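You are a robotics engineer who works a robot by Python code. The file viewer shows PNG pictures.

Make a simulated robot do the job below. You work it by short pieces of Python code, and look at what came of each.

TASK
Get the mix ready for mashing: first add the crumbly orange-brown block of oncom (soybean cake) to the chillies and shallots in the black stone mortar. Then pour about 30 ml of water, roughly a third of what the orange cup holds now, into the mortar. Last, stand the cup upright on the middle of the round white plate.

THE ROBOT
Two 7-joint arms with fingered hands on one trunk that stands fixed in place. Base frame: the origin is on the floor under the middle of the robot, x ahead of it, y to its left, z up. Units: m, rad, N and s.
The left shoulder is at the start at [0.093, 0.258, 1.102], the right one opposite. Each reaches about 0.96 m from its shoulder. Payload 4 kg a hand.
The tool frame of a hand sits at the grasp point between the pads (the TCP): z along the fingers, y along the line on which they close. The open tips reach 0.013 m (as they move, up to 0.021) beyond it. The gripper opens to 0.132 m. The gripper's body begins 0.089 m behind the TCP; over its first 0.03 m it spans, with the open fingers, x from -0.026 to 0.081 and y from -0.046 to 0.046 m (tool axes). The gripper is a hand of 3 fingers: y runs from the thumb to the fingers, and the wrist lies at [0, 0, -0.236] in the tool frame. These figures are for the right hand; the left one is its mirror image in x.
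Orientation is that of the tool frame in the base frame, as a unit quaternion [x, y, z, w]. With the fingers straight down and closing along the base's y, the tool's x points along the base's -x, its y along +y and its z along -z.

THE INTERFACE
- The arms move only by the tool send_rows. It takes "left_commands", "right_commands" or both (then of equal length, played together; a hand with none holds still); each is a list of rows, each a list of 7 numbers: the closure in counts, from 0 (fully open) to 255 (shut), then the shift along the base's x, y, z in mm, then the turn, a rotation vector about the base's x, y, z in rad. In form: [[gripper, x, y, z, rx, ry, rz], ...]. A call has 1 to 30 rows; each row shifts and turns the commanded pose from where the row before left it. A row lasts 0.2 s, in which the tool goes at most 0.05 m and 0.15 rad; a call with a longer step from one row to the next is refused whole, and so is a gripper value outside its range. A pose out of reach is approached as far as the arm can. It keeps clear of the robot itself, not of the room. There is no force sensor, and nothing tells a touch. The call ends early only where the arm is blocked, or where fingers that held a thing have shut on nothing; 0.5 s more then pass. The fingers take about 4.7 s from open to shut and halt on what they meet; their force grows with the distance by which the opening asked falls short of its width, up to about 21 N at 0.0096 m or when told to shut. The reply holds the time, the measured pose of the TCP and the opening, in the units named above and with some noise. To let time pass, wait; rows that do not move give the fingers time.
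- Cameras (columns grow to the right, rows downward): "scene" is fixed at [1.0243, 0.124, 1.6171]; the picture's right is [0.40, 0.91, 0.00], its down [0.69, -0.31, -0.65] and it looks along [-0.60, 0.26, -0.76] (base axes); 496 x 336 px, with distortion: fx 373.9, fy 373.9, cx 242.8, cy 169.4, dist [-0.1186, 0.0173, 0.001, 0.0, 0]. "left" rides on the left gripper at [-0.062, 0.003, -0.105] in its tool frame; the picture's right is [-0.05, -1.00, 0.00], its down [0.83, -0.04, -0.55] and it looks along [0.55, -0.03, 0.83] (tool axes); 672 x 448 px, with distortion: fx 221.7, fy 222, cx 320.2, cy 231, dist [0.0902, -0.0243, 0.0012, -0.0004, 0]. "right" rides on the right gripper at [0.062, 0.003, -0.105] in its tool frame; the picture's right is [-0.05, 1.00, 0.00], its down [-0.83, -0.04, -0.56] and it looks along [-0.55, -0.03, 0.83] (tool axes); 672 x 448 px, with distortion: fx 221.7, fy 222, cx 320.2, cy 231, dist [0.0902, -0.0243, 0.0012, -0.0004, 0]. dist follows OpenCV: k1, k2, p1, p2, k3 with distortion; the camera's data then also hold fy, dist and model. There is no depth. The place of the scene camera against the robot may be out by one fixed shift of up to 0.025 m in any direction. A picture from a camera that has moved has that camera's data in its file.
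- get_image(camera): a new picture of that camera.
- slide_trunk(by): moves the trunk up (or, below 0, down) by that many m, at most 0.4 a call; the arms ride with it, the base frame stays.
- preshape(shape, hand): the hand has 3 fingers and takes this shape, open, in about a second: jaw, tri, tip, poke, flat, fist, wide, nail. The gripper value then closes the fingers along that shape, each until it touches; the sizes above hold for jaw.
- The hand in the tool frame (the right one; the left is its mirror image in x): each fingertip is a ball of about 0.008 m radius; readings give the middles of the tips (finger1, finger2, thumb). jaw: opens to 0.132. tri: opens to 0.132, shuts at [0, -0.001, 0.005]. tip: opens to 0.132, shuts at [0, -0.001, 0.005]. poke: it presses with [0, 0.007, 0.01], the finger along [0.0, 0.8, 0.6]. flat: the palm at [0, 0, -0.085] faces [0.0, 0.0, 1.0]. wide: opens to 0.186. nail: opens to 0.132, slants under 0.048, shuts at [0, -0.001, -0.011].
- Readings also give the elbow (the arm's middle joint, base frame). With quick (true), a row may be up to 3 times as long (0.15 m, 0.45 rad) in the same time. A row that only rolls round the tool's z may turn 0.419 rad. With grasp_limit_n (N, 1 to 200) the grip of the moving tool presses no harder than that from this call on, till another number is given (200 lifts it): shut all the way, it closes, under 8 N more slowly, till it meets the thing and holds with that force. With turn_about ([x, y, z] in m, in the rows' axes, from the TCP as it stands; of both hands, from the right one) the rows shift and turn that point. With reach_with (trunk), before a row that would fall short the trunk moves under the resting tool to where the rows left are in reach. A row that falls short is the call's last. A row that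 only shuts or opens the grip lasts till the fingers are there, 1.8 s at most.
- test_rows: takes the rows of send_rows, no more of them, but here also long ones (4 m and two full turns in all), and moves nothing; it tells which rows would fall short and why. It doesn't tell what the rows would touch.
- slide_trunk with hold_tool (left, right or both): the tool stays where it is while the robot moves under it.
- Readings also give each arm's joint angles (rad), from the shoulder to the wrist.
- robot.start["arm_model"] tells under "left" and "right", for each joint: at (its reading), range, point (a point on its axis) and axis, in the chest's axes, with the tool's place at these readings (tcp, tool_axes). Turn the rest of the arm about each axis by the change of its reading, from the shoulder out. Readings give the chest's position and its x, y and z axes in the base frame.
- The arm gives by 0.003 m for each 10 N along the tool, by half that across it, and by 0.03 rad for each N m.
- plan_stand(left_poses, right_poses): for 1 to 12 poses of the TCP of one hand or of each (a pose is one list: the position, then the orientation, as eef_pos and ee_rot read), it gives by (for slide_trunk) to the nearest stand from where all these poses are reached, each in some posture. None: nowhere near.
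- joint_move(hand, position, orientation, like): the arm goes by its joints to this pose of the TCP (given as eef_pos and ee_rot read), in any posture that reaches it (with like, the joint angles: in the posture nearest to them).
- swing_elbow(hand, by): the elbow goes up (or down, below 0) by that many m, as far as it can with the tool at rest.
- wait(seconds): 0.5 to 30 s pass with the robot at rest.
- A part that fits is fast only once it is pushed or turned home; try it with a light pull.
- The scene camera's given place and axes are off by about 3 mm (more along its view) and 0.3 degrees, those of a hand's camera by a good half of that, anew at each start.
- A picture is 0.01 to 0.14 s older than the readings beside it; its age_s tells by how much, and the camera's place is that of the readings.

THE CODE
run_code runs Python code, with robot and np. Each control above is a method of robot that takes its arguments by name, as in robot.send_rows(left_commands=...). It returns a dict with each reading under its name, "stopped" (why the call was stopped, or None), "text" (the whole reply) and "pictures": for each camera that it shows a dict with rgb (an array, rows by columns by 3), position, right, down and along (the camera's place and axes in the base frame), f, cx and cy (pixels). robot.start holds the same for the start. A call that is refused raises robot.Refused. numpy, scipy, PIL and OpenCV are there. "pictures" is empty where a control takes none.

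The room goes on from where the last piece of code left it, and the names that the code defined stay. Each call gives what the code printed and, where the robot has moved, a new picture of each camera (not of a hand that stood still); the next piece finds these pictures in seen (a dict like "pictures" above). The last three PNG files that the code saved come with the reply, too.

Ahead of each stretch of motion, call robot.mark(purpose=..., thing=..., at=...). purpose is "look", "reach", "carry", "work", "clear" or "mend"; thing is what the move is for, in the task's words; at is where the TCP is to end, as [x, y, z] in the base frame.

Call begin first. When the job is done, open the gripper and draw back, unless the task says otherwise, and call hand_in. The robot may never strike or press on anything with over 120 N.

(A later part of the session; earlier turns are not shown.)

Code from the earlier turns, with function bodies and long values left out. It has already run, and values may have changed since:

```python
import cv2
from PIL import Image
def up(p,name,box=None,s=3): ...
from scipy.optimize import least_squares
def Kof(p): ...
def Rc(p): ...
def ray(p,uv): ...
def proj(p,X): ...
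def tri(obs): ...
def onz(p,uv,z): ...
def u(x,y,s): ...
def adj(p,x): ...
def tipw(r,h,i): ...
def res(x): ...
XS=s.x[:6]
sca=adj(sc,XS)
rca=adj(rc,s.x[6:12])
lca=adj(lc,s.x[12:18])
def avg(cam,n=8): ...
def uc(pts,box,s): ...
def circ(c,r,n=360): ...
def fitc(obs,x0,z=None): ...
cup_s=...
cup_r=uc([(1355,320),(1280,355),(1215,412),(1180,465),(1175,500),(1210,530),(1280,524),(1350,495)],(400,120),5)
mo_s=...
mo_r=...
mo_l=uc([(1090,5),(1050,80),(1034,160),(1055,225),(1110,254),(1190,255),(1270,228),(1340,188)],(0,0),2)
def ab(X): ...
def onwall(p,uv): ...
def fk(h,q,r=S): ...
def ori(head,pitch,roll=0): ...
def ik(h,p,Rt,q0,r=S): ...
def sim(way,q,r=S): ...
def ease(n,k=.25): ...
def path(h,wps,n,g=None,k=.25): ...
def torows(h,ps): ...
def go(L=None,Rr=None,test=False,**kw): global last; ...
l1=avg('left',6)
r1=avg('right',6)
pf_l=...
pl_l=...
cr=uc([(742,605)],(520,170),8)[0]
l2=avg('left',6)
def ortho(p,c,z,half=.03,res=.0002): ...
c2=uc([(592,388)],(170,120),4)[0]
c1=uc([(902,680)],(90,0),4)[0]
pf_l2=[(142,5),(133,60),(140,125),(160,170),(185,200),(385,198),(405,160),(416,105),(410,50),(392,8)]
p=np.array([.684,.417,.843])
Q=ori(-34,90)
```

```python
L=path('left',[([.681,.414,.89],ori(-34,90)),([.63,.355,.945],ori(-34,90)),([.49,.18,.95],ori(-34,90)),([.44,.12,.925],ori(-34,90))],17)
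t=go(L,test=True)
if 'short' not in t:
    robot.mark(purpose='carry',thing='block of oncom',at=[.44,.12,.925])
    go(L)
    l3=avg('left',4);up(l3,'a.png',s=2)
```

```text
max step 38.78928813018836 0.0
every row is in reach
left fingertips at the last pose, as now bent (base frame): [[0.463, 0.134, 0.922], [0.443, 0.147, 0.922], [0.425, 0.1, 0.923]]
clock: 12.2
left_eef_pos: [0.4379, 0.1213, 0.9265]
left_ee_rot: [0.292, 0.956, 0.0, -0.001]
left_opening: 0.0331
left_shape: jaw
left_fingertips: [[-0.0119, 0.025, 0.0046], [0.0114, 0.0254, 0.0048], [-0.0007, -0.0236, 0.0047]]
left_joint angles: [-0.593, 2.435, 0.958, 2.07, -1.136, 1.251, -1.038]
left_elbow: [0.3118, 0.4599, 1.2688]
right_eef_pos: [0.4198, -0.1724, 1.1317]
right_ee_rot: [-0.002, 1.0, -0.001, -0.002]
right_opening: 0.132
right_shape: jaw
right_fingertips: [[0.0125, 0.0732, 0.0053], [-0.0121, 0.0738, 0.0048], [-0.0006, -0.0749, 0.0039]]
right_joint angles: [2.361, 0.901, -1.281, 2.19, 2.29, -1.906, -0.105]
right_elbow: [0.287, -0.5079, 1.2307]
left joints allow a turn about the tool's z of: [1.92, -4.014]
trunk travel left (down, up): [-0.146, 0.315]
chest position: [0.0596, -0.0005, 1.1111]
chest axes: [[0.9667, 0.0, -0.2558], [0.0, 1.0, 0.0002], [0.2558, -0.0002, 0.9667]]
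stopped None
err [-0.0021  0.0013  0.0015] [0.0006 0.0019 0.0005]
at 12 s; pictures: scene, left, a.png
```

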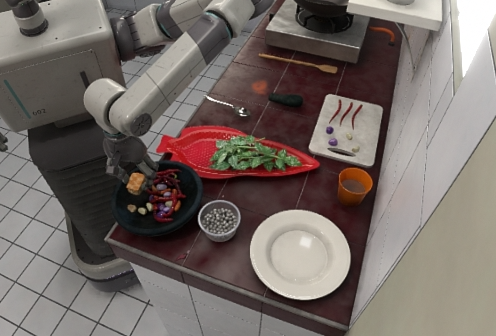

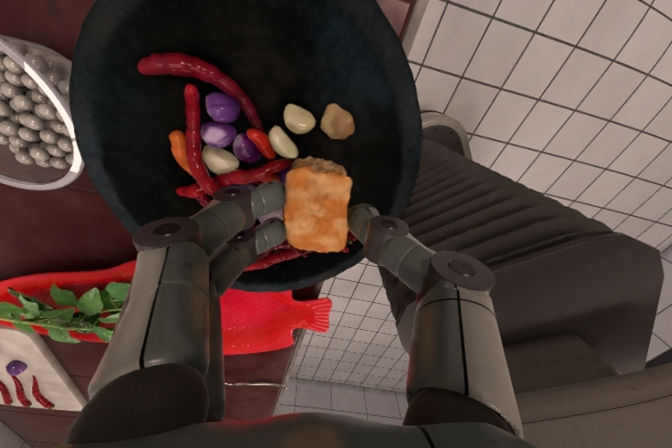

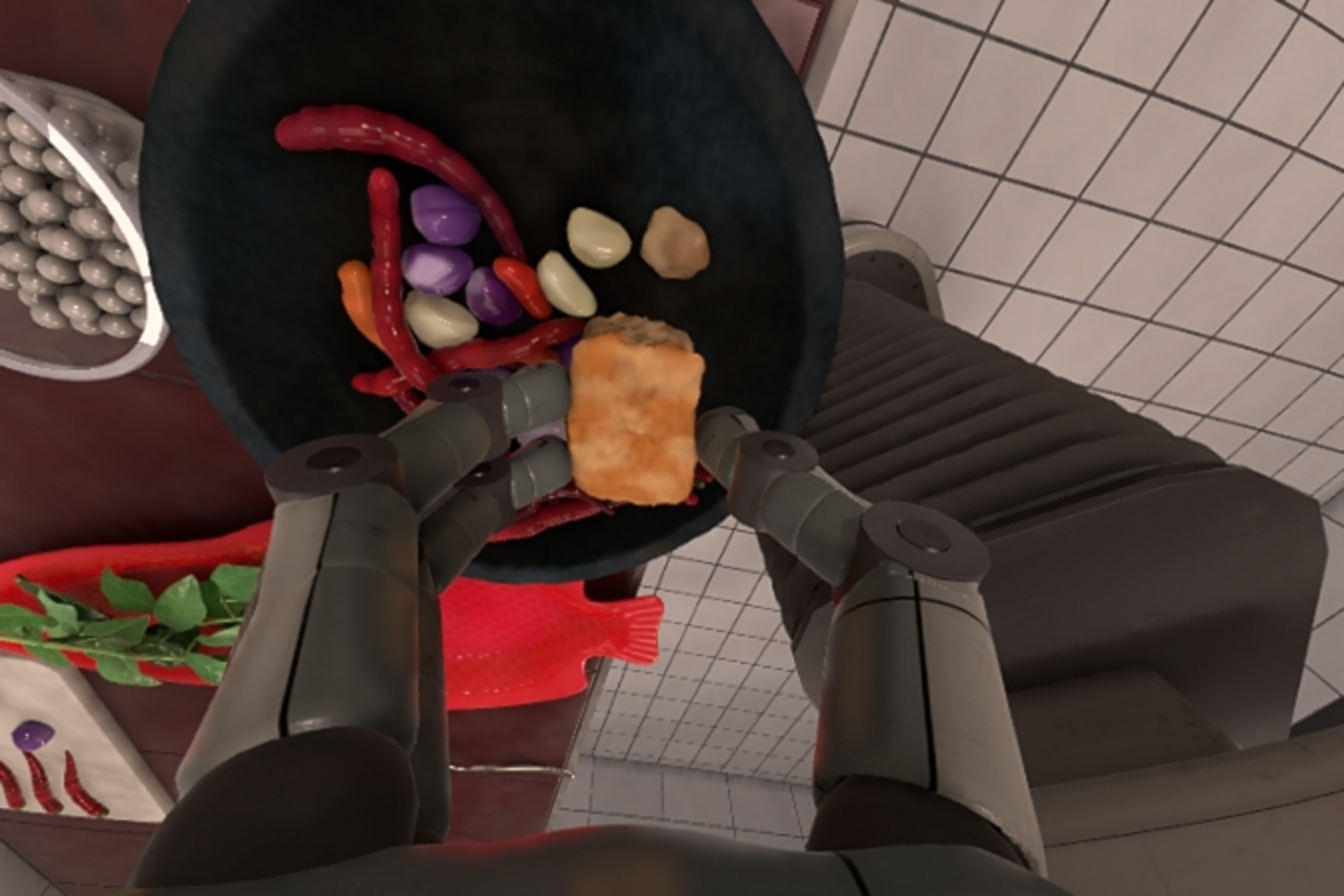

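```python
for n,a,b in[('ginger',(664,229),(676,243)),('garlic1',(693,249),(598,238)),('garl',(719,234),(566,285)),('purp2',(754,247),(494,296)),('p3',(741,289),(445,215)),('tip',(765,335),(288,132))]:
    print(n,tri([(rca,u(*a,2)),(l3,u(*b,2))]))
mo_l3=uc([(185,10),(150,70),(140,190),(165,320),(225,430),(480,578),(570,581),(660,556),(720,520),(815,410),(843,280),(822,130),(760,15)],(0,0),2)
print(fitc([(l3,mo_l3),(rca,mo_r),(lca,mo_l),(sca,mo_s)],[.45,.15,.12,.88]))
print(tri([(rca,u(728,140,2)),(lca,u(1228,145,2))]),tri([(rca,u(750,176,2)),(lca,u(1214,105,2))]))
im=ortho(rca,(.46,.158),.862,.125,.00025)
def o2(X):return tuple(((np.array(X[:2])-[.46-.125,.158-.125])/.00025).astype(int))
c=np.array([.432,.108,0]);Q=ori(-34,90)
cv2.polylines(im,[np.array([o2(c+Q.apply([a,b,0])) for a,b in[(-.024,-.017),(.024,-.017),(.024,.017),(-.024,.017)]])],True,(255,255,0),2)
for t in[(-.012,.032,0),(.012,.032,0),(0,-.032,0)]:cv2.circle(im,o2(c+Q.apply(t)),32,(0,255,0),2)
Image.fromarray(im).save('a.png')
```

```text
ginger (array([0.4659, 0.0902, 0.8578]), [np.float64(0.00037661170387682684), np.float64(0.0003766117038768321)])
garlic1 (array([0.4809, 0.1127, 0.8554]), [np.float64(0.0008075808427817675), np.float64(0.0008075808427817294)])
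garl (array([0.4732, 0.1334, 0.848 ]), [np.float64(0.001079359668037631), np.float64(0.0010793596680375782)])
purp2 (array([0.484 , 0.1608, 0.8473]), [np.float64(0.0008214612542788086), np.float64(0.0008214612542786111)])
p3 (array([0.5104, 0.1498, 0.8661]), [np.float64(0.0013770227467883275), np.float64(0.0013770227467882745)])
tip (array([0.5443, 0.1695, 0.875 ]), [np.float64(0.0008161855052812609), np.float64(0.0008161855052811961)])
(array([0.4608, 0.1588, 0.1127, 0.8761]), np.float64(0.003482968144780787))
(array([0.4187, 0.1332, 0.861 ]), [np.float64(0.0016551494230038083), np.float64(0.0016551494230038525)]) (array([0.4393, 0.1512, 0.8543]), [np.float64(0.0015872322903106688), np.float64(0.0015872322903106235)])
at 12 s; pictures: a.png
```

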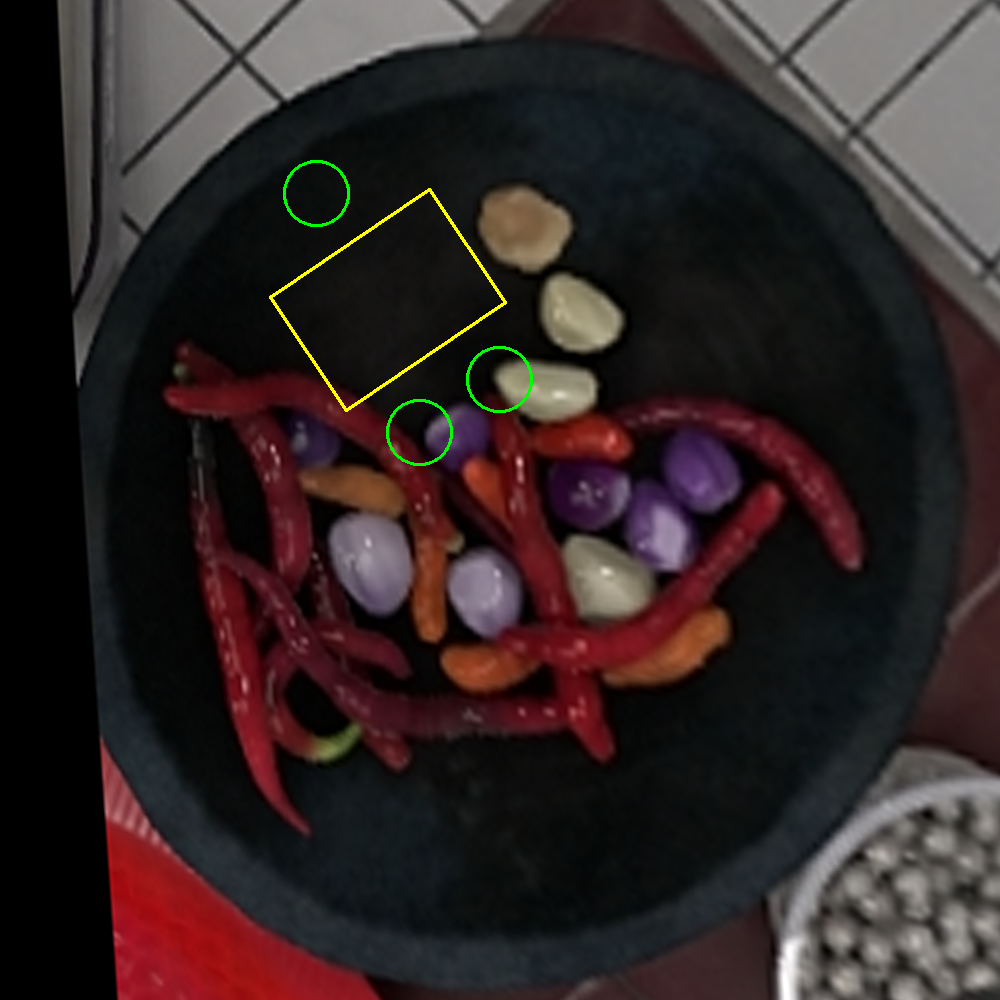

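```python
p=np.array([.439,.114,.877]);Q=ori(-34,90)
robot.mark(purpose='carry',thing='block of oncom',at=list(p))
go(path('left',[(p,Q)],5,k=.4))
robot.mark(purpose='clear',thing='block of oncom',at=list(p))
go([(p,Q,160)])
up(avg('left',2),'a.png',s=2)
```

```text
clock: 13.5
left_eef_pos: [0.4375, 0.1134, 0.8811]
left_ee_rot: [0.292, 0.956, 0.0, 0.0]
left_opening: 0.0331
left_shape: jaw
left_fingertips: [[-0.0119, 0.025, 0.0046], [0.0114, 0.0254, 0.0048], [-0.0007, -0.0236, 0.0047]]
left_joint angles: [-0.716, 2.457, 0.969, 2.073, -1.248, 1.197, -0.976]
left_elbow: [0.3334, 0.4549, 1.2458]
right_eef_pos: [0.4194, -0.1725, 1.132]
right_ee_rot: [-0.002, 1.0, -0.001, -0.002]
right_opening: 0.132
right_shape: jaw
right_fingertips: [[0.0125, 0.0732, 0.0053], [-0.0121, 0.0738, 0.0048], [-0.0006, -0.0749, 0.0039]]
right_joint angles: [2.361, 0.901, -1.281, 2.192, 2.29, -1.906, -0.105]
right_elbow: [0.287, -0.5079, 1.2307]
left joints allow a turn about the tool's z of: [2.094, -4.014]
trunk travel left (down, up): [-0.146, 0.315]
chest position: [0.0592, -0.0006, 1.1116]
chest axes: [[0.9669, 0.0001, -0.2551], [0.0, 1.0, 0.0003], [0.2551, -0.0003, 0.9669]]
stopped None
err [-0.0015 -0.0006  0.0041] [0.     0.     0.0005]
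clock: 15.2
left_eef_pos: [0.4375, 0.1167, 0.8817]
left_ee_rot: [0.291, 0.957, 0.0, 0.001]
left_opening: 0.0482
left_shape: jaw
left_fingertips: [[-0.0113, 0.033, 0.0043], [0.0119, 0.0327, 0.0062], [0.0005, -0.0298, 0.0032]]
left_joint angles: [-0.714, 2.452, 0.969, 2.072, -1.248, 1.201, -0.979]
left_elbow: [0.3338, 0.4517, 1.246]
right_eef_pos: [0.4195, -0.1705, 1.1314]
right_ee_rot: [-0.002, 1.0, -0.001, -0.002]
right_opening: 0.132
right_shape: jaw
right_fingertips: [[0.0125, 0.0732, 0.0053], [-0.0121, 0.0738, 0.0048], [-0.0006, -0.0749, 0.0039]]
right_joint angles: [2.36, 0.901, -1.281, 2.192, 2.29, -1.904, -0.105]
right_elbow: [0.287, -0.5079, 1.2307]
left joints allow a turn about the tool's z of: [2.094, -4.014]
trunk travel left (down, up): [-0.146, 0.315]
chest position: [0.0603, 0.0009, 1.1104]
chest axes: [[0.9668, 0.0, -0.2555], [-0.0002, 1.0, -0.0007], [0.2555, 0.0007, 0.9668]]
stopped None
err [-0.0015  0.0027  0.0047] [-0.0006 -0.0019  0.003 ]
at 15 s; pictures: scene, left, a.png
```

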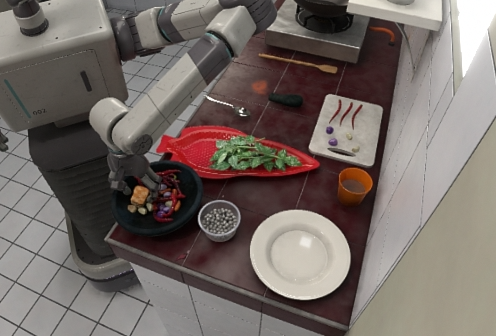

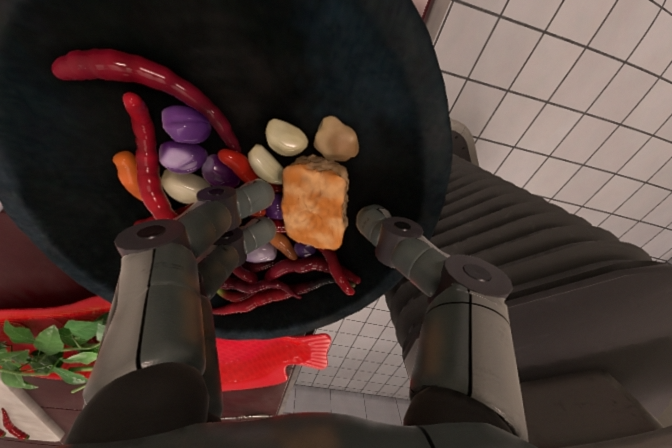

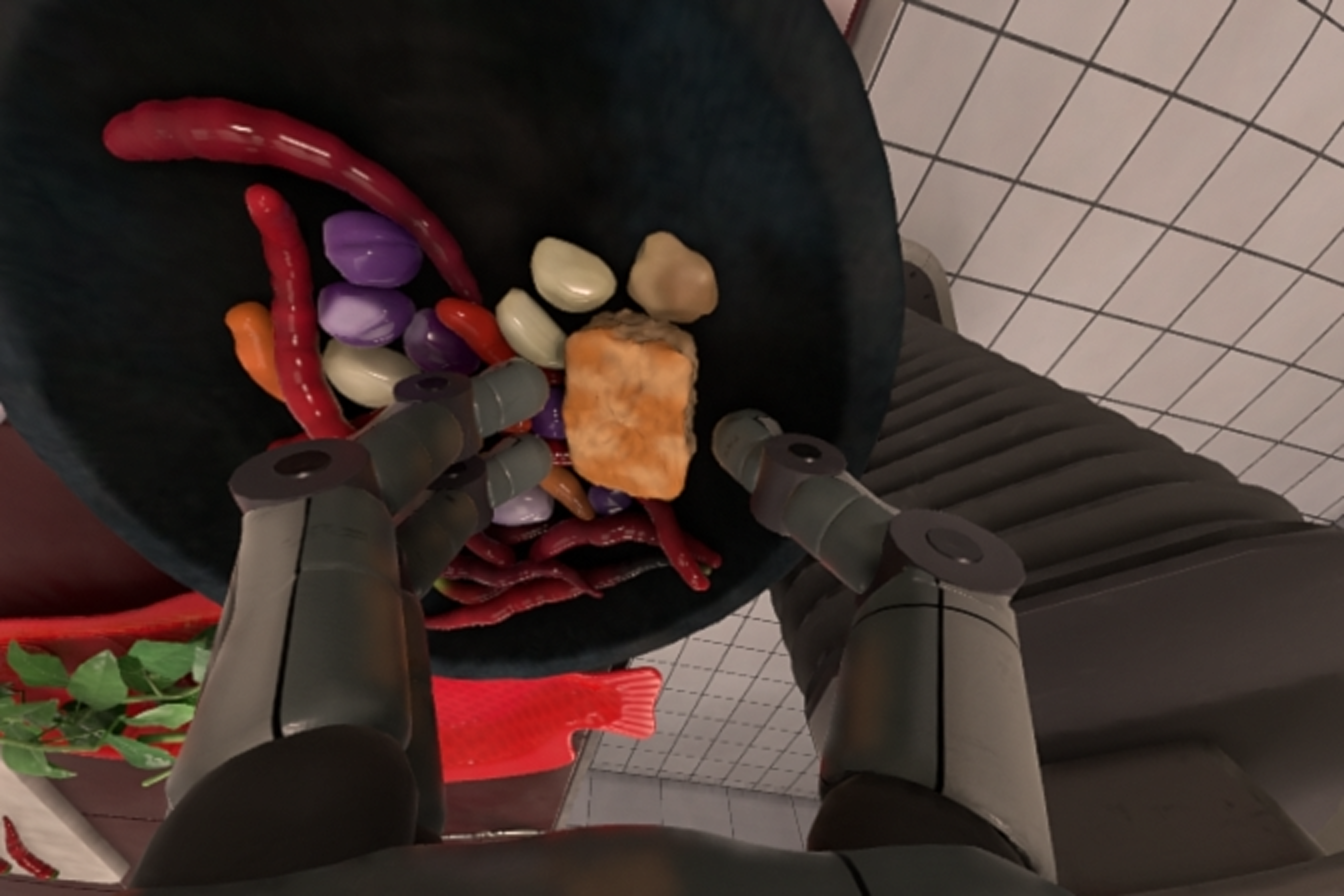

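```python
for hd in(-35,-55,-70):
    print('--',hd)
    d=np.array([np.cos(np.radians(hd)),np.sin(np.radians(hd)),0]);lip=np.array([.462,.172,.93])
    way=[('up',([.45,.15,.97],ori(-30,88))),('precup',([.565,.555,.915],ori(43,35))),('cup',([.627,.618,.862],ori(43,35))),('lift',([.61,.58,.96],ori(35,35))),('mid',([.58,.35,.97],ori(-20,35))),('prep',(lip-d*.05+[0,0,.03],ori(hd,55))),('pour',(lip-d*.047+[0,0,.016],ori(hd,95))),('back',(lip-d*.05+[0,0,.03],ori(hd,55))),('over',([.66,.34,.97],ori(-15,35))),('plate',([.722,.414,.87],ori(5,35)))]
    sim(way,np.array(last['left_joint angles']),last)
    t=robot.test_rows(left_commands=torows('left',[(np.array(p),Q,160) for n,(p,Q) in way]))['text'];print(t)
```

```text
-- -35
up [-0.57  2.3   1.02  2.05 -1.14  1.37 -1.05] 0.0 elb [0.29 0.49 1.26] wr [0.44 0.15 1.21]
precup [-0.47  1.41  0.79  2.14 -2.55  1.34 -0.31] 0.0 elb [0.09 0.6  1.06] wr [0.42 0.42 1.05]
cup [-0.57  1.65  0.66  1.81 -2.52  1.04 -0.17] 0.0 elb [0.14 0.59 1.11] wr [0.49 0.49 1.  ]
lift [-0.43  1.45  0.85  1.97 -2.38  1.18 -0.56] 0.0 elb [0.1  0.6  1.07] wr [0.45 0.47 1.1 ]
mid [-0.47  1.34  0.84  2.15 -1.73  0.79 -1.49] 0.0 elb [0.07 0.59 1.05] wr [0.4  0.42 1.11]
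prep [-0.48  1.56  0.98  2.5  -1.57  1.15 -1.22] 0.32 elb [0.12 0.6  1.11] wr [0.31 0.28 1.16]
pour [-0.59  2.2   0.97  2.1  -1.18  1.47 -1.19] 0.0 elb [0.27 0.52 1.23] wr [0.44 0.19 1.18]
back [-0.55  1.56  1.04  2.5  -1.57  1.15 -1.22] 0.32 elb [0.12 0.6  1.11] wr [0.31 0.28 1.16]
over [-0.67  1.69  0.94  1.96 -1.81  0.64 -1.19] 0.0 elb [0.16 0.59 1.13] wr [0.47 0.39 1.11]
plate [-0.89  1.9   0.95  1.78 -2.33  0.63 -0.48] 0.0 elb [0.22 0.57 1.14] wr [0.53 0.4  1.01]
every row is in reach
left fingertips at the last pose, as now bent (base frame): [[0.729, 0.447, 0.879], [0.716, 0.446, 0.859], [0.726, 0.384, 0.871]]
-- -55
up [-0.57  2.3   1.02  2.05 -1.14  1.37 -1.05] 0.0 elb [0.29 0.49 1.26] wr [0.44 0.15 1.21]
precup [-0.47  1.41  0.79  2.14 -2.55  1.34 -0.31] 0.0 elb [0.09 0.6  1.06] wr [0.42 0.42 1.05]
cup [-0.57  1.65  0.66  1.81 -2.52  1.04 -0.17] 0.0 elb [0.14 0.59 1.11] wr [0.49 0.49 1.  ]
lift [-0.43  1.45  0.85  1.97 -2.38  1.18 -0.56] 0.0 elb [0.1  0.6  1.07] wr [0.45 0.47 1.1 ]
mid [-0.47  1.34  0.84  2.15 -1.73  0.79 -1.49] 0.0 elb [0.07 0.59 1.05] wr [0.4  0.42 1.11]
prep [-0.46  1.49  0.87  2.37 -1.36  1.12 -1.81] 0.0 elb [0.11 0.6  1.09] wr [0.36 0.32 1.15]
pour [-0.52  2.21  0.88  2.09 -1.18  1.44 -1.58] 0.0 elb [0.26 0.51 1.25] wr [0.45 0.19 1.18]
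back [-0.47  1.49  0.88  2.37 -1.36  1.12 -1.81] 0.0 elb [0.11 0.6  1.09] wr [0.36 0.32 1.15]
over [-0.55  1.7   0.82  1.96 -1.8   0.62 -1.18] 0.0 elb [0.16 0.59 1.13] wr [0.47 0.39 1.11]
plate [-0.82  1.92  0.86  1.78 -2.33  0.61 -0.44] 0.0 elb [0.23 0.57 1.15] wr [0.53 0.4  1.01]
every row is in reach
left fingertips at the last pose, as now bent (base frame): [[0.729, 0.447, 0.879], [0.716, 0.446, 0.859], [0.726, 0.384, 0.871]]
-- -70
up [-0.57  2.3   1.02  2.05 -1.14  1.37 -1.05] 0.0 elb [0.29 0.49 1.26] wr [0.44 0.15 1.21]
precup [-0.47  1.41  0.79  2.14 -2.55  1.34 -0.31] 0.0 elb [0.09 0.6  1.06] wr [0.42 0.42 1.05]
cup [-0.57  1.65  0.66  1.81 -2.52  1.04 -0.17] 0.0 elb [0.14 0.59 1.11] wr [0.49 0.49 1.  ]
lift [-0.43  1.45  0.85  1.97 -2.38  1.18 -0.56] 0.0 elb [0.1  0.6  1.07] wr [0.45 0.47 1.1 ]
mid [-0.47  1.34  0.84  2.15 -1.73  0.79 -1.49] 0.0 elb [0.07 0.59 1.05] wr [0.4  0.42 1.11]
prep [-0.46  1.56  0.8   2.23 -1.17  1.13 -2.2 ] 0.0 elb [0.12 0.6  1.1 ] wr [0.4  0.35 1.15]
pour [-0.47  2.24  0.82  2.07 -1.17  1.41 -1.87] 0.0 elb [0.26 0.51 1.26] wr [0.45 0.2  1.18]
back [-0.46  1.56  0.8   2.23 -1.17  1.13 -2.2 ] 0.0 elb [0.12 0.6  1.1 ] wr [0.4  0.35 1.15]
over [-0.52  1.71  0.78  1.96 -1.8   0.61 -1.18] 0.0 elb [0.16 0.59 1.14] wr [0.47 0.39 1.11]
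plate [-0.8   1.93  0.83  1.78 -2.33  0.61 -0.43] 0.0 elb [0.23 0.57 1.15] wr [0.53 0.4  1.01]
every row is in reach
left fingertips at the last pose, as now bent (base frame): [[0.729, 0.447, 0.879], [0.716, 0.446, 0.859], [0.726, 0.384, 0.871]]
at 15 s; pictures: scene
```

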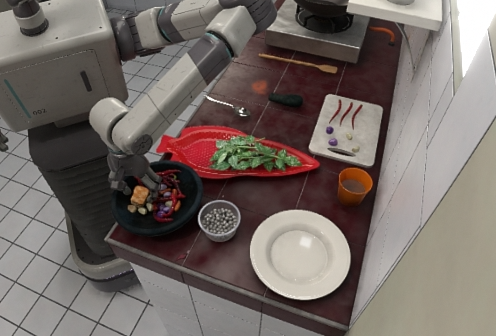

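```python
L=path('left',[([.443,.122,.93],ori(-34,90)),([.49,.25,.975],ori(-10,75)),([.55,.49,.96],ori(33,42)),([.575,.570,.914],ori(43,35))],20,k=.2)
L=[(p,Q,160 if i<3 else 160-(160-42)*min(1,(i-2)/14)) for i,(p,Q,g) in enumerate(L)]
t=go(L,test=True)
if 'short' not in t:
    robot.mark(purpose='reach',thing='orange cup',at=[.575,.570,.914])
    go(L)
    l4=avg('left',8);up(l4,'a.png',s=2)
```

```text
max step 41.36592618632323 0.12268462637318646
every row is in reach
left fingertips at the last pose, as now bent (base frame): [[0.559, 0.601, 0.924], [0.55, 0.592, 0.903], [0.596, 0.549, 0.915]]
clock: 20.4
left_eef_pos: [0.5746, 0.5693, 0.917]
left_ee_rot: [-0.324, 0.825, 0.171, 0.43]
left_opening: 0.1104
left_shape: jaw
left_fingertips: [[-0.0121, 0.0631, 0.0057], [0.0112, 0.0627, 0.0051], [-0.0002, -0.0637, 0.0041]]
left_joint angles: [-0.4, 1.389, 0.74, 2.107, -2.546, 1.325, -0.36]
left_elbow: [0.0879, 0.5943, 1.057]
right_eef_pos: [0.4194, -0.1703, 1.1316]
right_ee_rot: [-0.002, 1.0, -0.001, -0.002]
right_opening: 0.132
right_shape: jaw
right_fingertips: [[0.0125, 0.0732, 0.0053], [-0.0121, 0.0738, 0.0048], [-0.0006, -0.0749, 0.0039]]
right_joint angles: [2.358, 0.901, -1.283, 2.19, 2.288, -1.906, -0.106]
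right_elbow: [0.287, -0.5079, 1.2307]
left joints allow a turn about the tool's z of: [2.618, -3.84]
trunk travel left (down, up): [-0.146, 0.315]
chest position: [0.0595, 0.001, 1.111]
chest axes: [[0.9671, -0.0002, -0.2546], [0.0, 1.0, -0.0009], [0.2546, 0.0009, 0.9671]]
stopped None
err [-0.0004 -0.0007  0.003 ] [ 0.0042  0.0006 -0.0002]
at 20 s; pictures: scene, left, a.png
```

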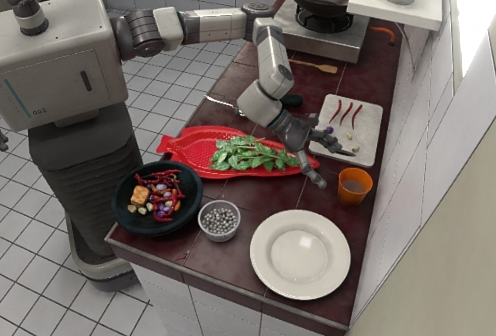

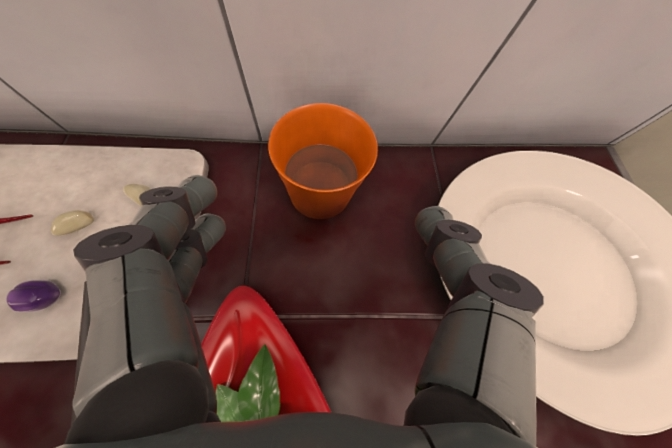

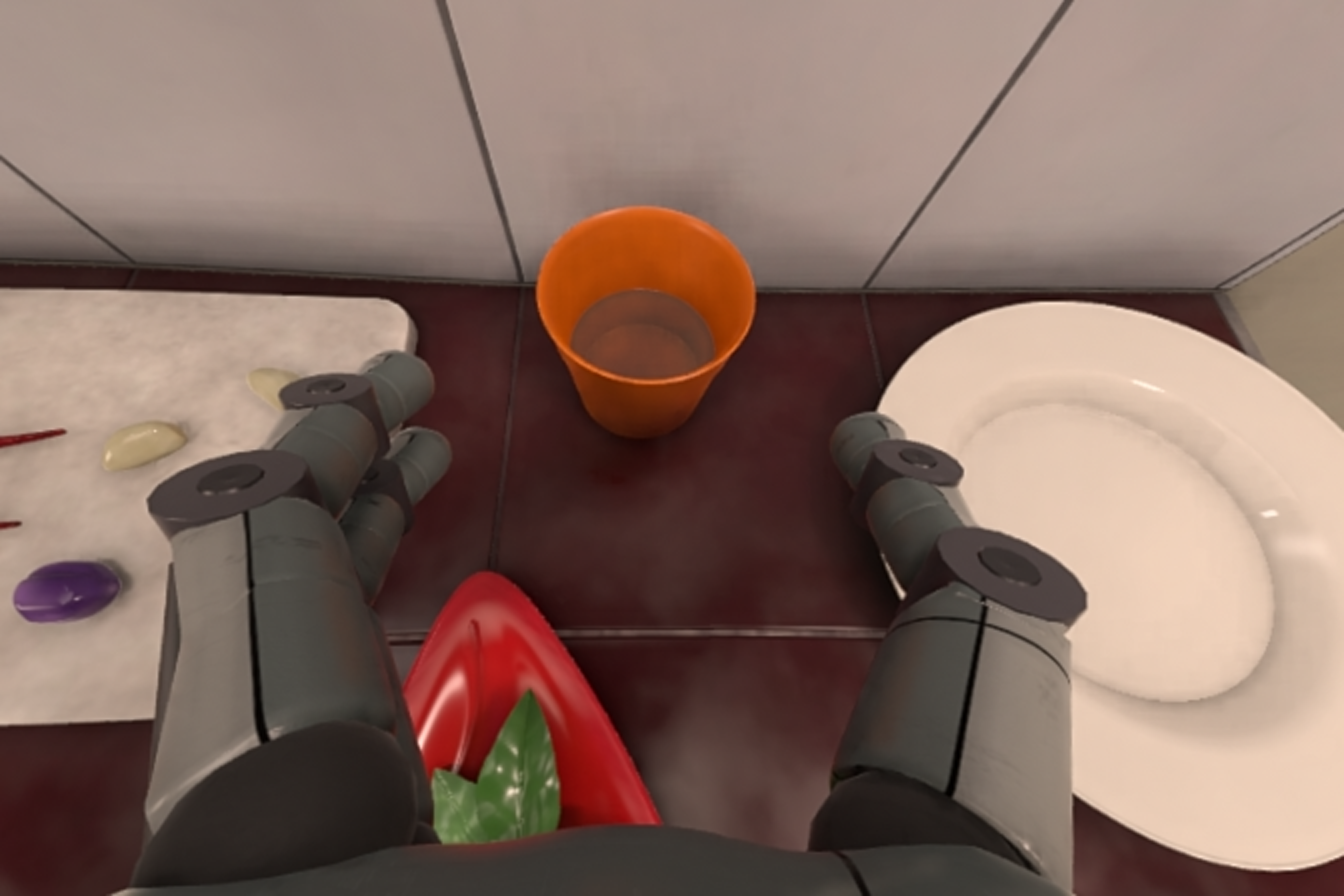

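```python
up(l4,'a.png',(260,95,385,225),9)
s4=adj(avg('scene',8),XS);up(s4,'b.png',(100,150,215,245),9)
```

```text
at 20 s; pictures: a.png, b.png
```

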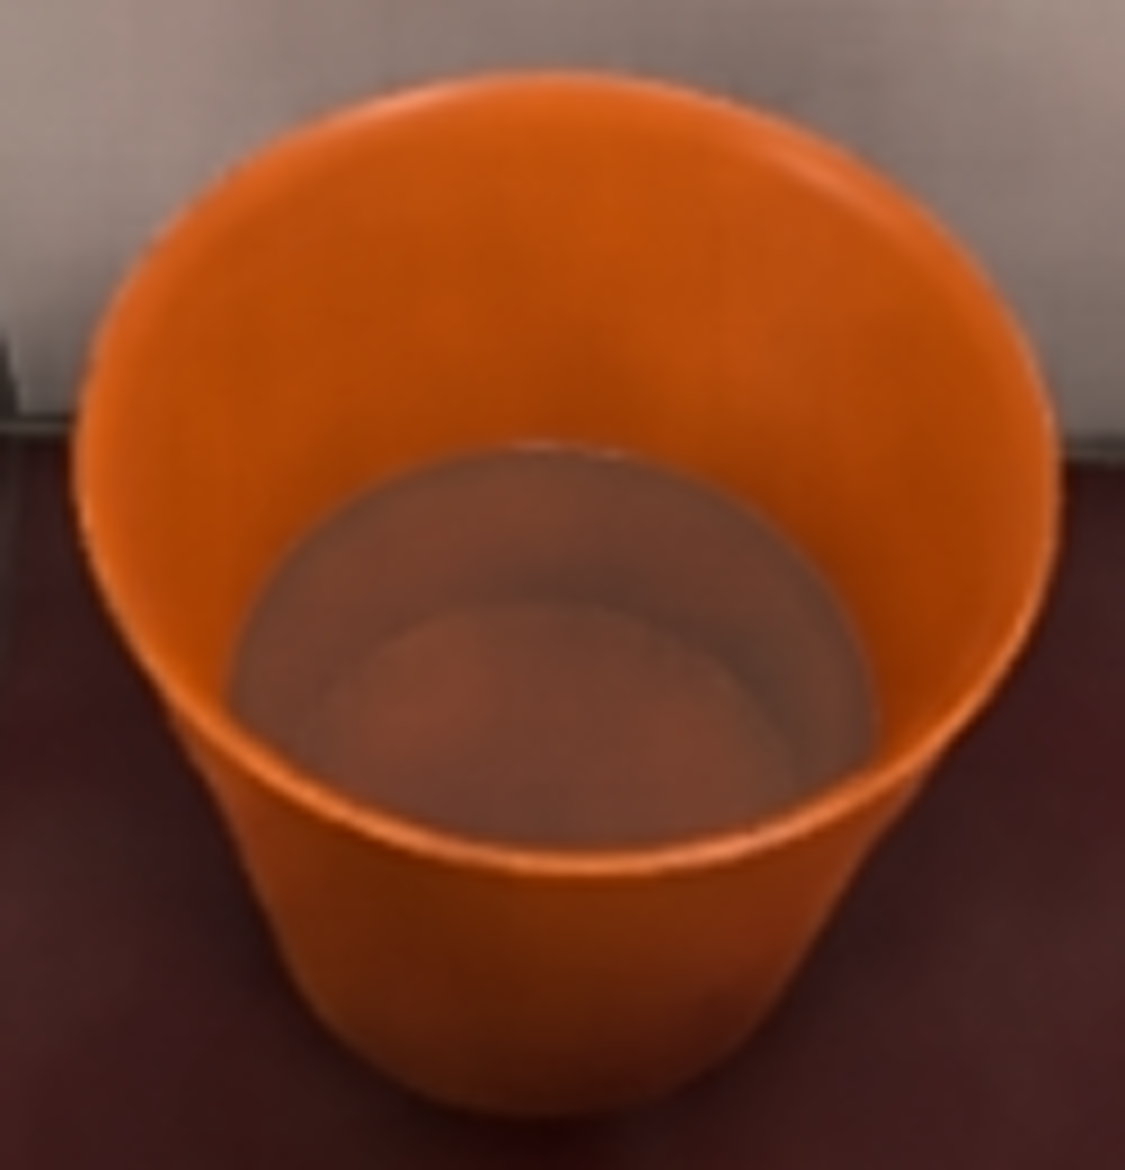

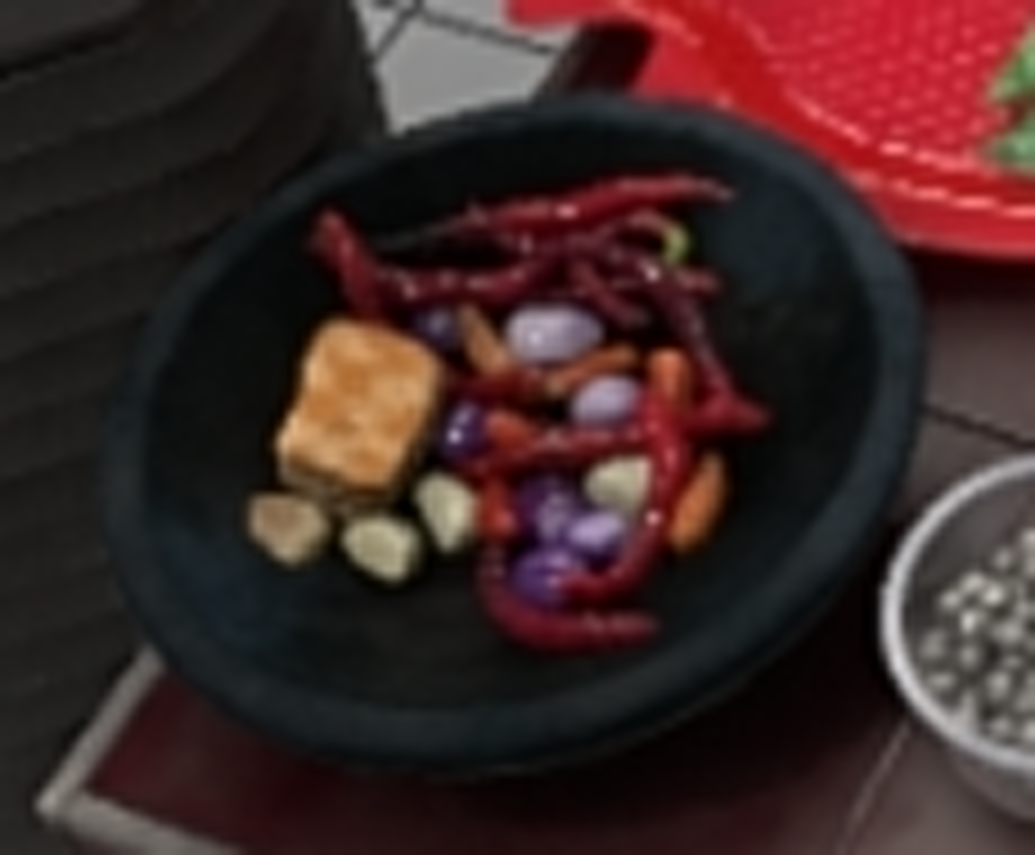

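```python
B=(260,95)
rim4=uc([(555,69),(400,90),(250,157),(135,275),(80,410),(76,500),(120,630),(230,765),(400,853),(580,877),(760,850),(920,765),(1030,620),(1062,480),(1030,350),(940,215),(820,130),(690,82)],B,9)
wat4=uc([(226,700),(245,620),(300,535),(400,467),(540,442),(680,463),(790,535),(860,640),(880,730)],B,9)
flo4=uc([(320,720),(360,660),(430,615),(530,598),(640,615),(730,670),(785,745),(797,790)],B,9)
bot4=uc([(335,1040),(390,1085),(460,1112),(540,1120),(630,1108),(700,1075),(750,1030)],B,9)
x,e=fitc([(l4,rim4),(sca,cup_s),(rca,cup_r)],[.63,.62,.04,.89]);print(x,e)
for z in(.888,.891,.894):
    x,e=fitc([(l4,rim4)],[.63,.62,.04],z);print('rim',z,x,e)
    for n,pts in(('wat',wat4),('floor',flo4),('bot',bot4)):
        s_=least_squares(lambda v:[np.linalg.norm(onz(l4,uv,v[1])[:2]-x[:2])-v[0] for uv in pts],[.03,.84]);print('  ',n,s_.x,np.std(s_.fun))
pf4=uc([(962,450),(1000,415),(1060,403),(1130,420),(1200,465),(1255,535),(1274,610),(1255,670),(1190,701),(1120,690)],(0,0),2)
pl4=uc([(880,405),(915,350),(980,312),(1060,301),(1150,315),(1240,353),(1330,420),(1330,866),(1260,870),(1170,850),(1090,805),(890,580)],(0,0),2)
print('floor',fitc([(l1,pf_l),(l2,pf_l2),(l4,pf4)],[.72,.41,.06,.825]))
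print('rim',fitc([(l1,pl_l),(l4,pl4)],[.72,.41,.11,.845]))
print('tile',tri([(l1,u(247,336,2)),(l4,u(864,293,2))]))
```

```text
[0.6295 0.62   0.0415 0.8898] 0.0014861234702358067
rim 0.888 [0.6312 0.6216 0.0433] 0.0004143367155921868
   wat [0.0342 0.8513] 0.00020184514895879411
   floor [0.0288 0.8321] 0.0002647955531288654
   bot [0.032 0.815] 0.0004613377316284917
rim 0.891 [0.6291 0.6198 0.0423] 0.0004054326314461726
   wat [0.0335 0.8551] 0.00019750752059539224
   floor [0.0282 0.8363] 0.0002591050488625981
   bot [0.0313 0.8195] 0.0004514237567509722
rim 0.894 [0.627  0.6179 0.0414] 0.00039652854730079333
   wat [0.0327 0.8589] 0.00019316990034730027
   floor [0.0276 0.8405] 0.0002534145184274554
   bot [0.0307 0.8241] 0.000441509855463833
floor (array([0.7226, 0.416 , 0.0668, 0.8261]), np.float64(0.001043334722029445))
rim (array([0.7229, 0.4155, 0.1151, 0.8438]), np.float64(0.0010510747097920367))
tile (array([0.7675, 0.5719, 0.8212]), [np.float64(0.001312931739347948), np.float64(0.0013129317393480752)])
at 20 s; pictures: none, as the robot has not moved
```

```python
pg=np.array([.6275,.6185,.860]);Qg=ori(43,35)
robot.mark(purpose='reach',thing='orange cup',at=list(pg))
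go(path('left',[(pg,Qg)],7,g=70,k=.4))
l5=avg('left',8);up(l5,'a.png',(190,80,460,300),5)
```

```text
clock: 22.2
left_eef_pos: [0.6259, 0.6192, 0.8635]
left_ee_rot: [-0.323, 0.826, 0.17, 0.43]
left_opening: 0.0953
left_shape: jaw
left_fingertips: [[-0.0117, 0.0536, 0.0056], [0.0121, 0.0555, 0.0049], [0.0002, -0.0564, 0.0046]]
left_joint angles: [-0.463, 1.634, 0.565, 1.831, -2.525, 1.051, -0.176]
left_elbow: [0.1406, 0.597, 1.1122]
right_eef_pos: [0.4193, -0.1702, 1.1317]
right_ee_rot: [-0.002, 1.0, -0.001, -0.002]
right_opening: 0.132
right_shape: jaw
right_fingertips: [[0.0125, 0.0732, 0.0053], [-0.0121, 0.0738, 0.0048], [-0.0006, -0.0749, 0.0039]]
right_joint angles: [2.36, 0.901, -1.283, 2.192, 2.288, -1.906, -0.105]
right_elbow: [0.287, -0.5079, 1.2307]
left joints allow a turn about the tool's z of: [3.665, -3.142]
trunk travel left (down, up): [-0.146, 0.315]
chest position: [0.0598, 0.0012, 1.111]
chest axes: [[0.967, -0.0003, -0.2548], [0.0, 1.0, -0.0011], [0.2548, 0.001, 0.967]]
stopped None
err [-0.0016  0.0007  0.0035] [ 0.0031  0.0012 -0.0034]
at 22 s; pictures: scene, left, a.png
```

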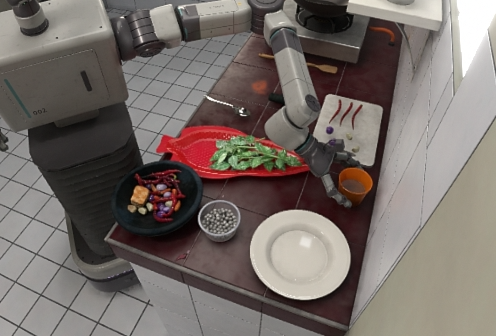

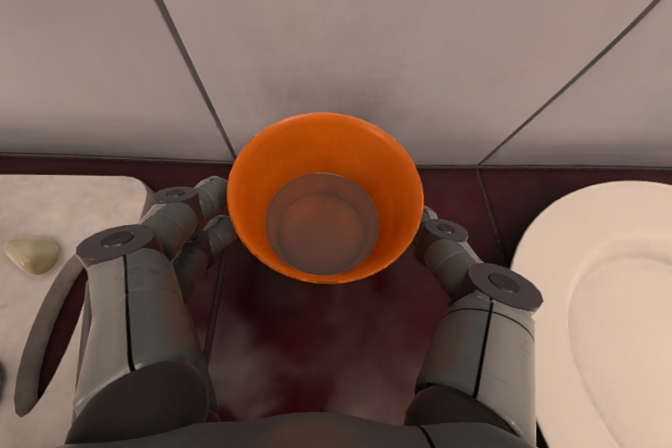

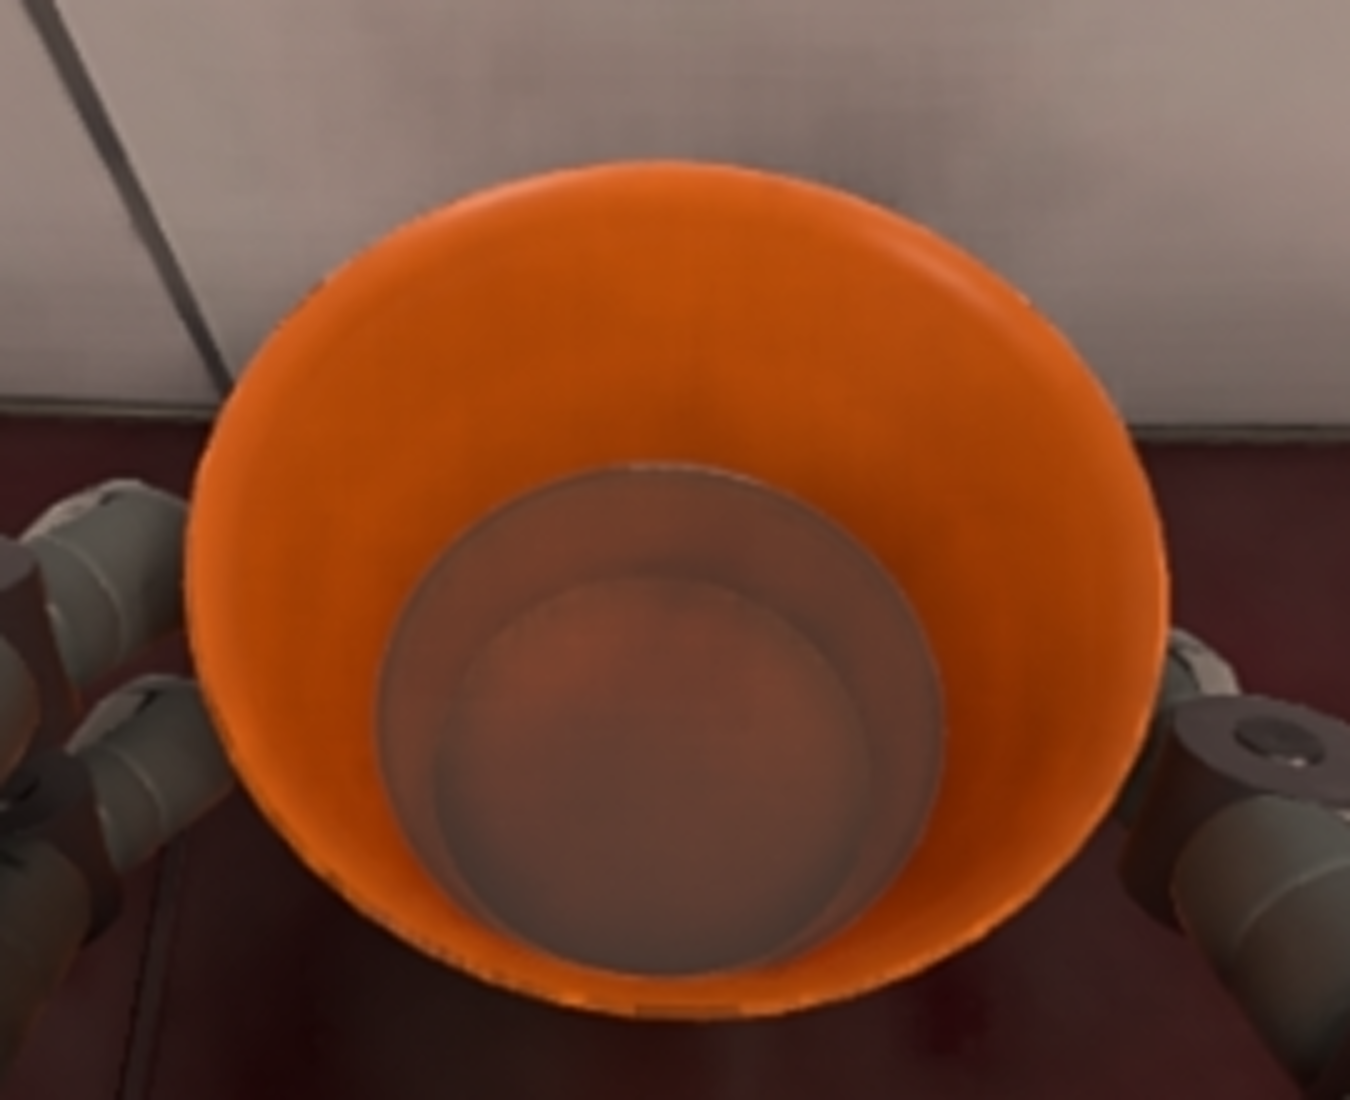

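```python
from scipy.ndimage import map_coordinates,gaussian_filter1d
def refine(p,pts,sign,w=3,n=None):
    # sub-pixel edge of orange along the ellipse normals; sign +1: orange outside
    pts=np.array(pts,np.float32);(cx,cy),(a,b),an=cv2.fitEllipse(pts);an=np.radians(an)
    im=p['rgb'].astype(float);ch=im[...,0]-im[...,2]
    M=np.array([[np.cos(an),-np.sin(an)],[np.sin(an),np.cos(an)]]);out=[]
    for t in np.linspace(0,2*np.pi,n or 60,endpoint=False):
        q=M@[a/2*np.cos(t),b/2*np.sin(t)]+[cx,cy];nn=M@[np.cos(t)/a,np.sin(t)/b];nn/=np.linalg.norm(nn)
        ss=np.arange(-w,w+.01,.1);v=map_coordinates(ch,[q[1]+ss*nn[1],q[0]+ss*nn[0]],order=3)
        g=sign*gaussian_filter1d(v,5,order=1);out.append(q+ss[np.argmax(g)]*nn)
    return np.array(out)
B=(190,80)
rim5=refine(l5,uc([(670,158),(450,200),(280,325),(186,560),(240,780),(420,945),(690,1020),(950,955),(1120,780),(1170,590),(1100,385),(900,210)],B,5),-1)
wat5=refine(l5,uc([(660,460),(500,505),(395,630),(376,740),(440,885),(560,960),(680,977),(830,930),(935,800),(940,680),(880,560),(770,485)],B,5),1)
flo5=uc([(660,575),(560,595),(480,660),(440,770),(470,880),(760,600),(840,670),(873,770),(850,865)],B,5)
x,e=fitc([(l4,rim4*3),(l5,rim5)],[.63,.62,.04,.89]);print('rim',x,e)
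print('wat',fitc([(l4,wat4*3),(l5,wat5)],[.63,.62,.03,.85]))
print('flo',fitc([(l4,flo4),(l5,flo5)],[.63,.62,.03,.83]))
for z in(.890,.892,.894):
    x,e=fitc([(l5,rim5)],[.63,.62,.04],z);print('rim',z,x,e)
    for n,pts in(('wat',wat5),('floor',flo5)):
        s_=least_squares(lambda v:[np.linalg.norm(onz(l5,uv,v[1])[:2]-x[:2])-v[0] for uv in pts],[.03,.84]);print('  ',n,s_.x,np.std(s_.fun))
print([tipw(last,'left',i) for i in range(3)],l5['position'])
```

```text
rim [0.6315 0.6219 0.0436 0.888 ] 0.0005106988362894899
wat (array([0.6324, 0.6228, 0.0352, 0.8485]), np.float64(0.00035119501362800893))
flo (array([0.6317, 0.6218, 0.03  , 0.8299]), np.float64(0.0003679207593883091))
rim 0.89 [0.6307 0.6215 0.0429] 7.355335570125016e-05
   wat [0.0339 0.8534] 0.0003005854878819577
   floor [0.0296 0.8325] 0.00034205558283565915
rim 0.892 [0.6297 0.6206 0.0419] 7.181860674625238e-05
   wat [0.0331 0.8562] 0.0002934962563791522
   floor [0.0289 0.8358] 0.00033398806525312513
rim 0.894 [0.6287 0.6198 0.0408] 7.008385779080127e-05
   wat [0.0323 0.8591] 0.0002864069267815996
   floor [0.0282 0.8392] 0.00032592088676318816
[array([0.5978, 0.6662, 0.87  ]), array([0.586 , 0.658 , 0.8509]), array([0.6669, 0.5803, 0.8605])] [0.5872 0.587  0.9748]
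at 22 s; pictures: none, as the robot has not moved
```

```python
pg=np.array([.6295,.6198,.860])
robot.mark(purpose='reach',thing='orange cup',at=list(pg))
go([(pg,Qg,85),(pg,Qg,255)],grasp_limit_n=14)
GR=last
l6=avg('left',6);up(l6,'a.png',(190,80,460,300),5)
```

```text
clock: 24.2
left_eef_pos: [0.6289, 0.6189, 0.8621]
left_ee_rot: [-0.324, 0.825, 0.171, 0.43]
left_opening: 0.0672
left_shape: jaw
left_fingertips: [[-0.0116, 0.0407, 0.0046], [0.012, 0.0387, 0.0051], [0.0007, -0.0442, 0.0037]]
left_joint angles: [-0.468, 1.646, 0.564, 1.822, -2.52, 1.044, -0.171]
left_elbow: [0.1394, 0.5965, 1.1165]
right_eef_pos: [0.4195, -0.1702, 1.1316]
right_ee_rot: [-0.002, 1.0, -0.001, -0.002]
right_opening: 0.132
right_shape: jaw
right_fingertips: [[0.0125, 0.0732, 0.0053], [-0.0121, 0.0738, 0.0048], [-0.0006, -0.0749, 0.0039]]
right_joint angles: [2.36, 0.901, -1.283, 2.19, 2.288, -1.906, -0.105]
right_elbow: [0.287, -0.5079, 1.2307]
left joints allow a turn about the tool's z of: [3.665, -3.142]
trunk travel left (down, up): [-0.146, 0.315]
chest position: [0.06, 0.0012, 1.111]
chest axes: [[0.967, -0.0003, -0.255], [0.0001, 1.0, -0.0011], [0.255, 0.001, 0.967]]
stopped None
err [-0.0006 -0.0009  0.0021] [ 0.0042  0.0006 -0.0002]
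at 24 s; pictures: scene, left, a.png
```

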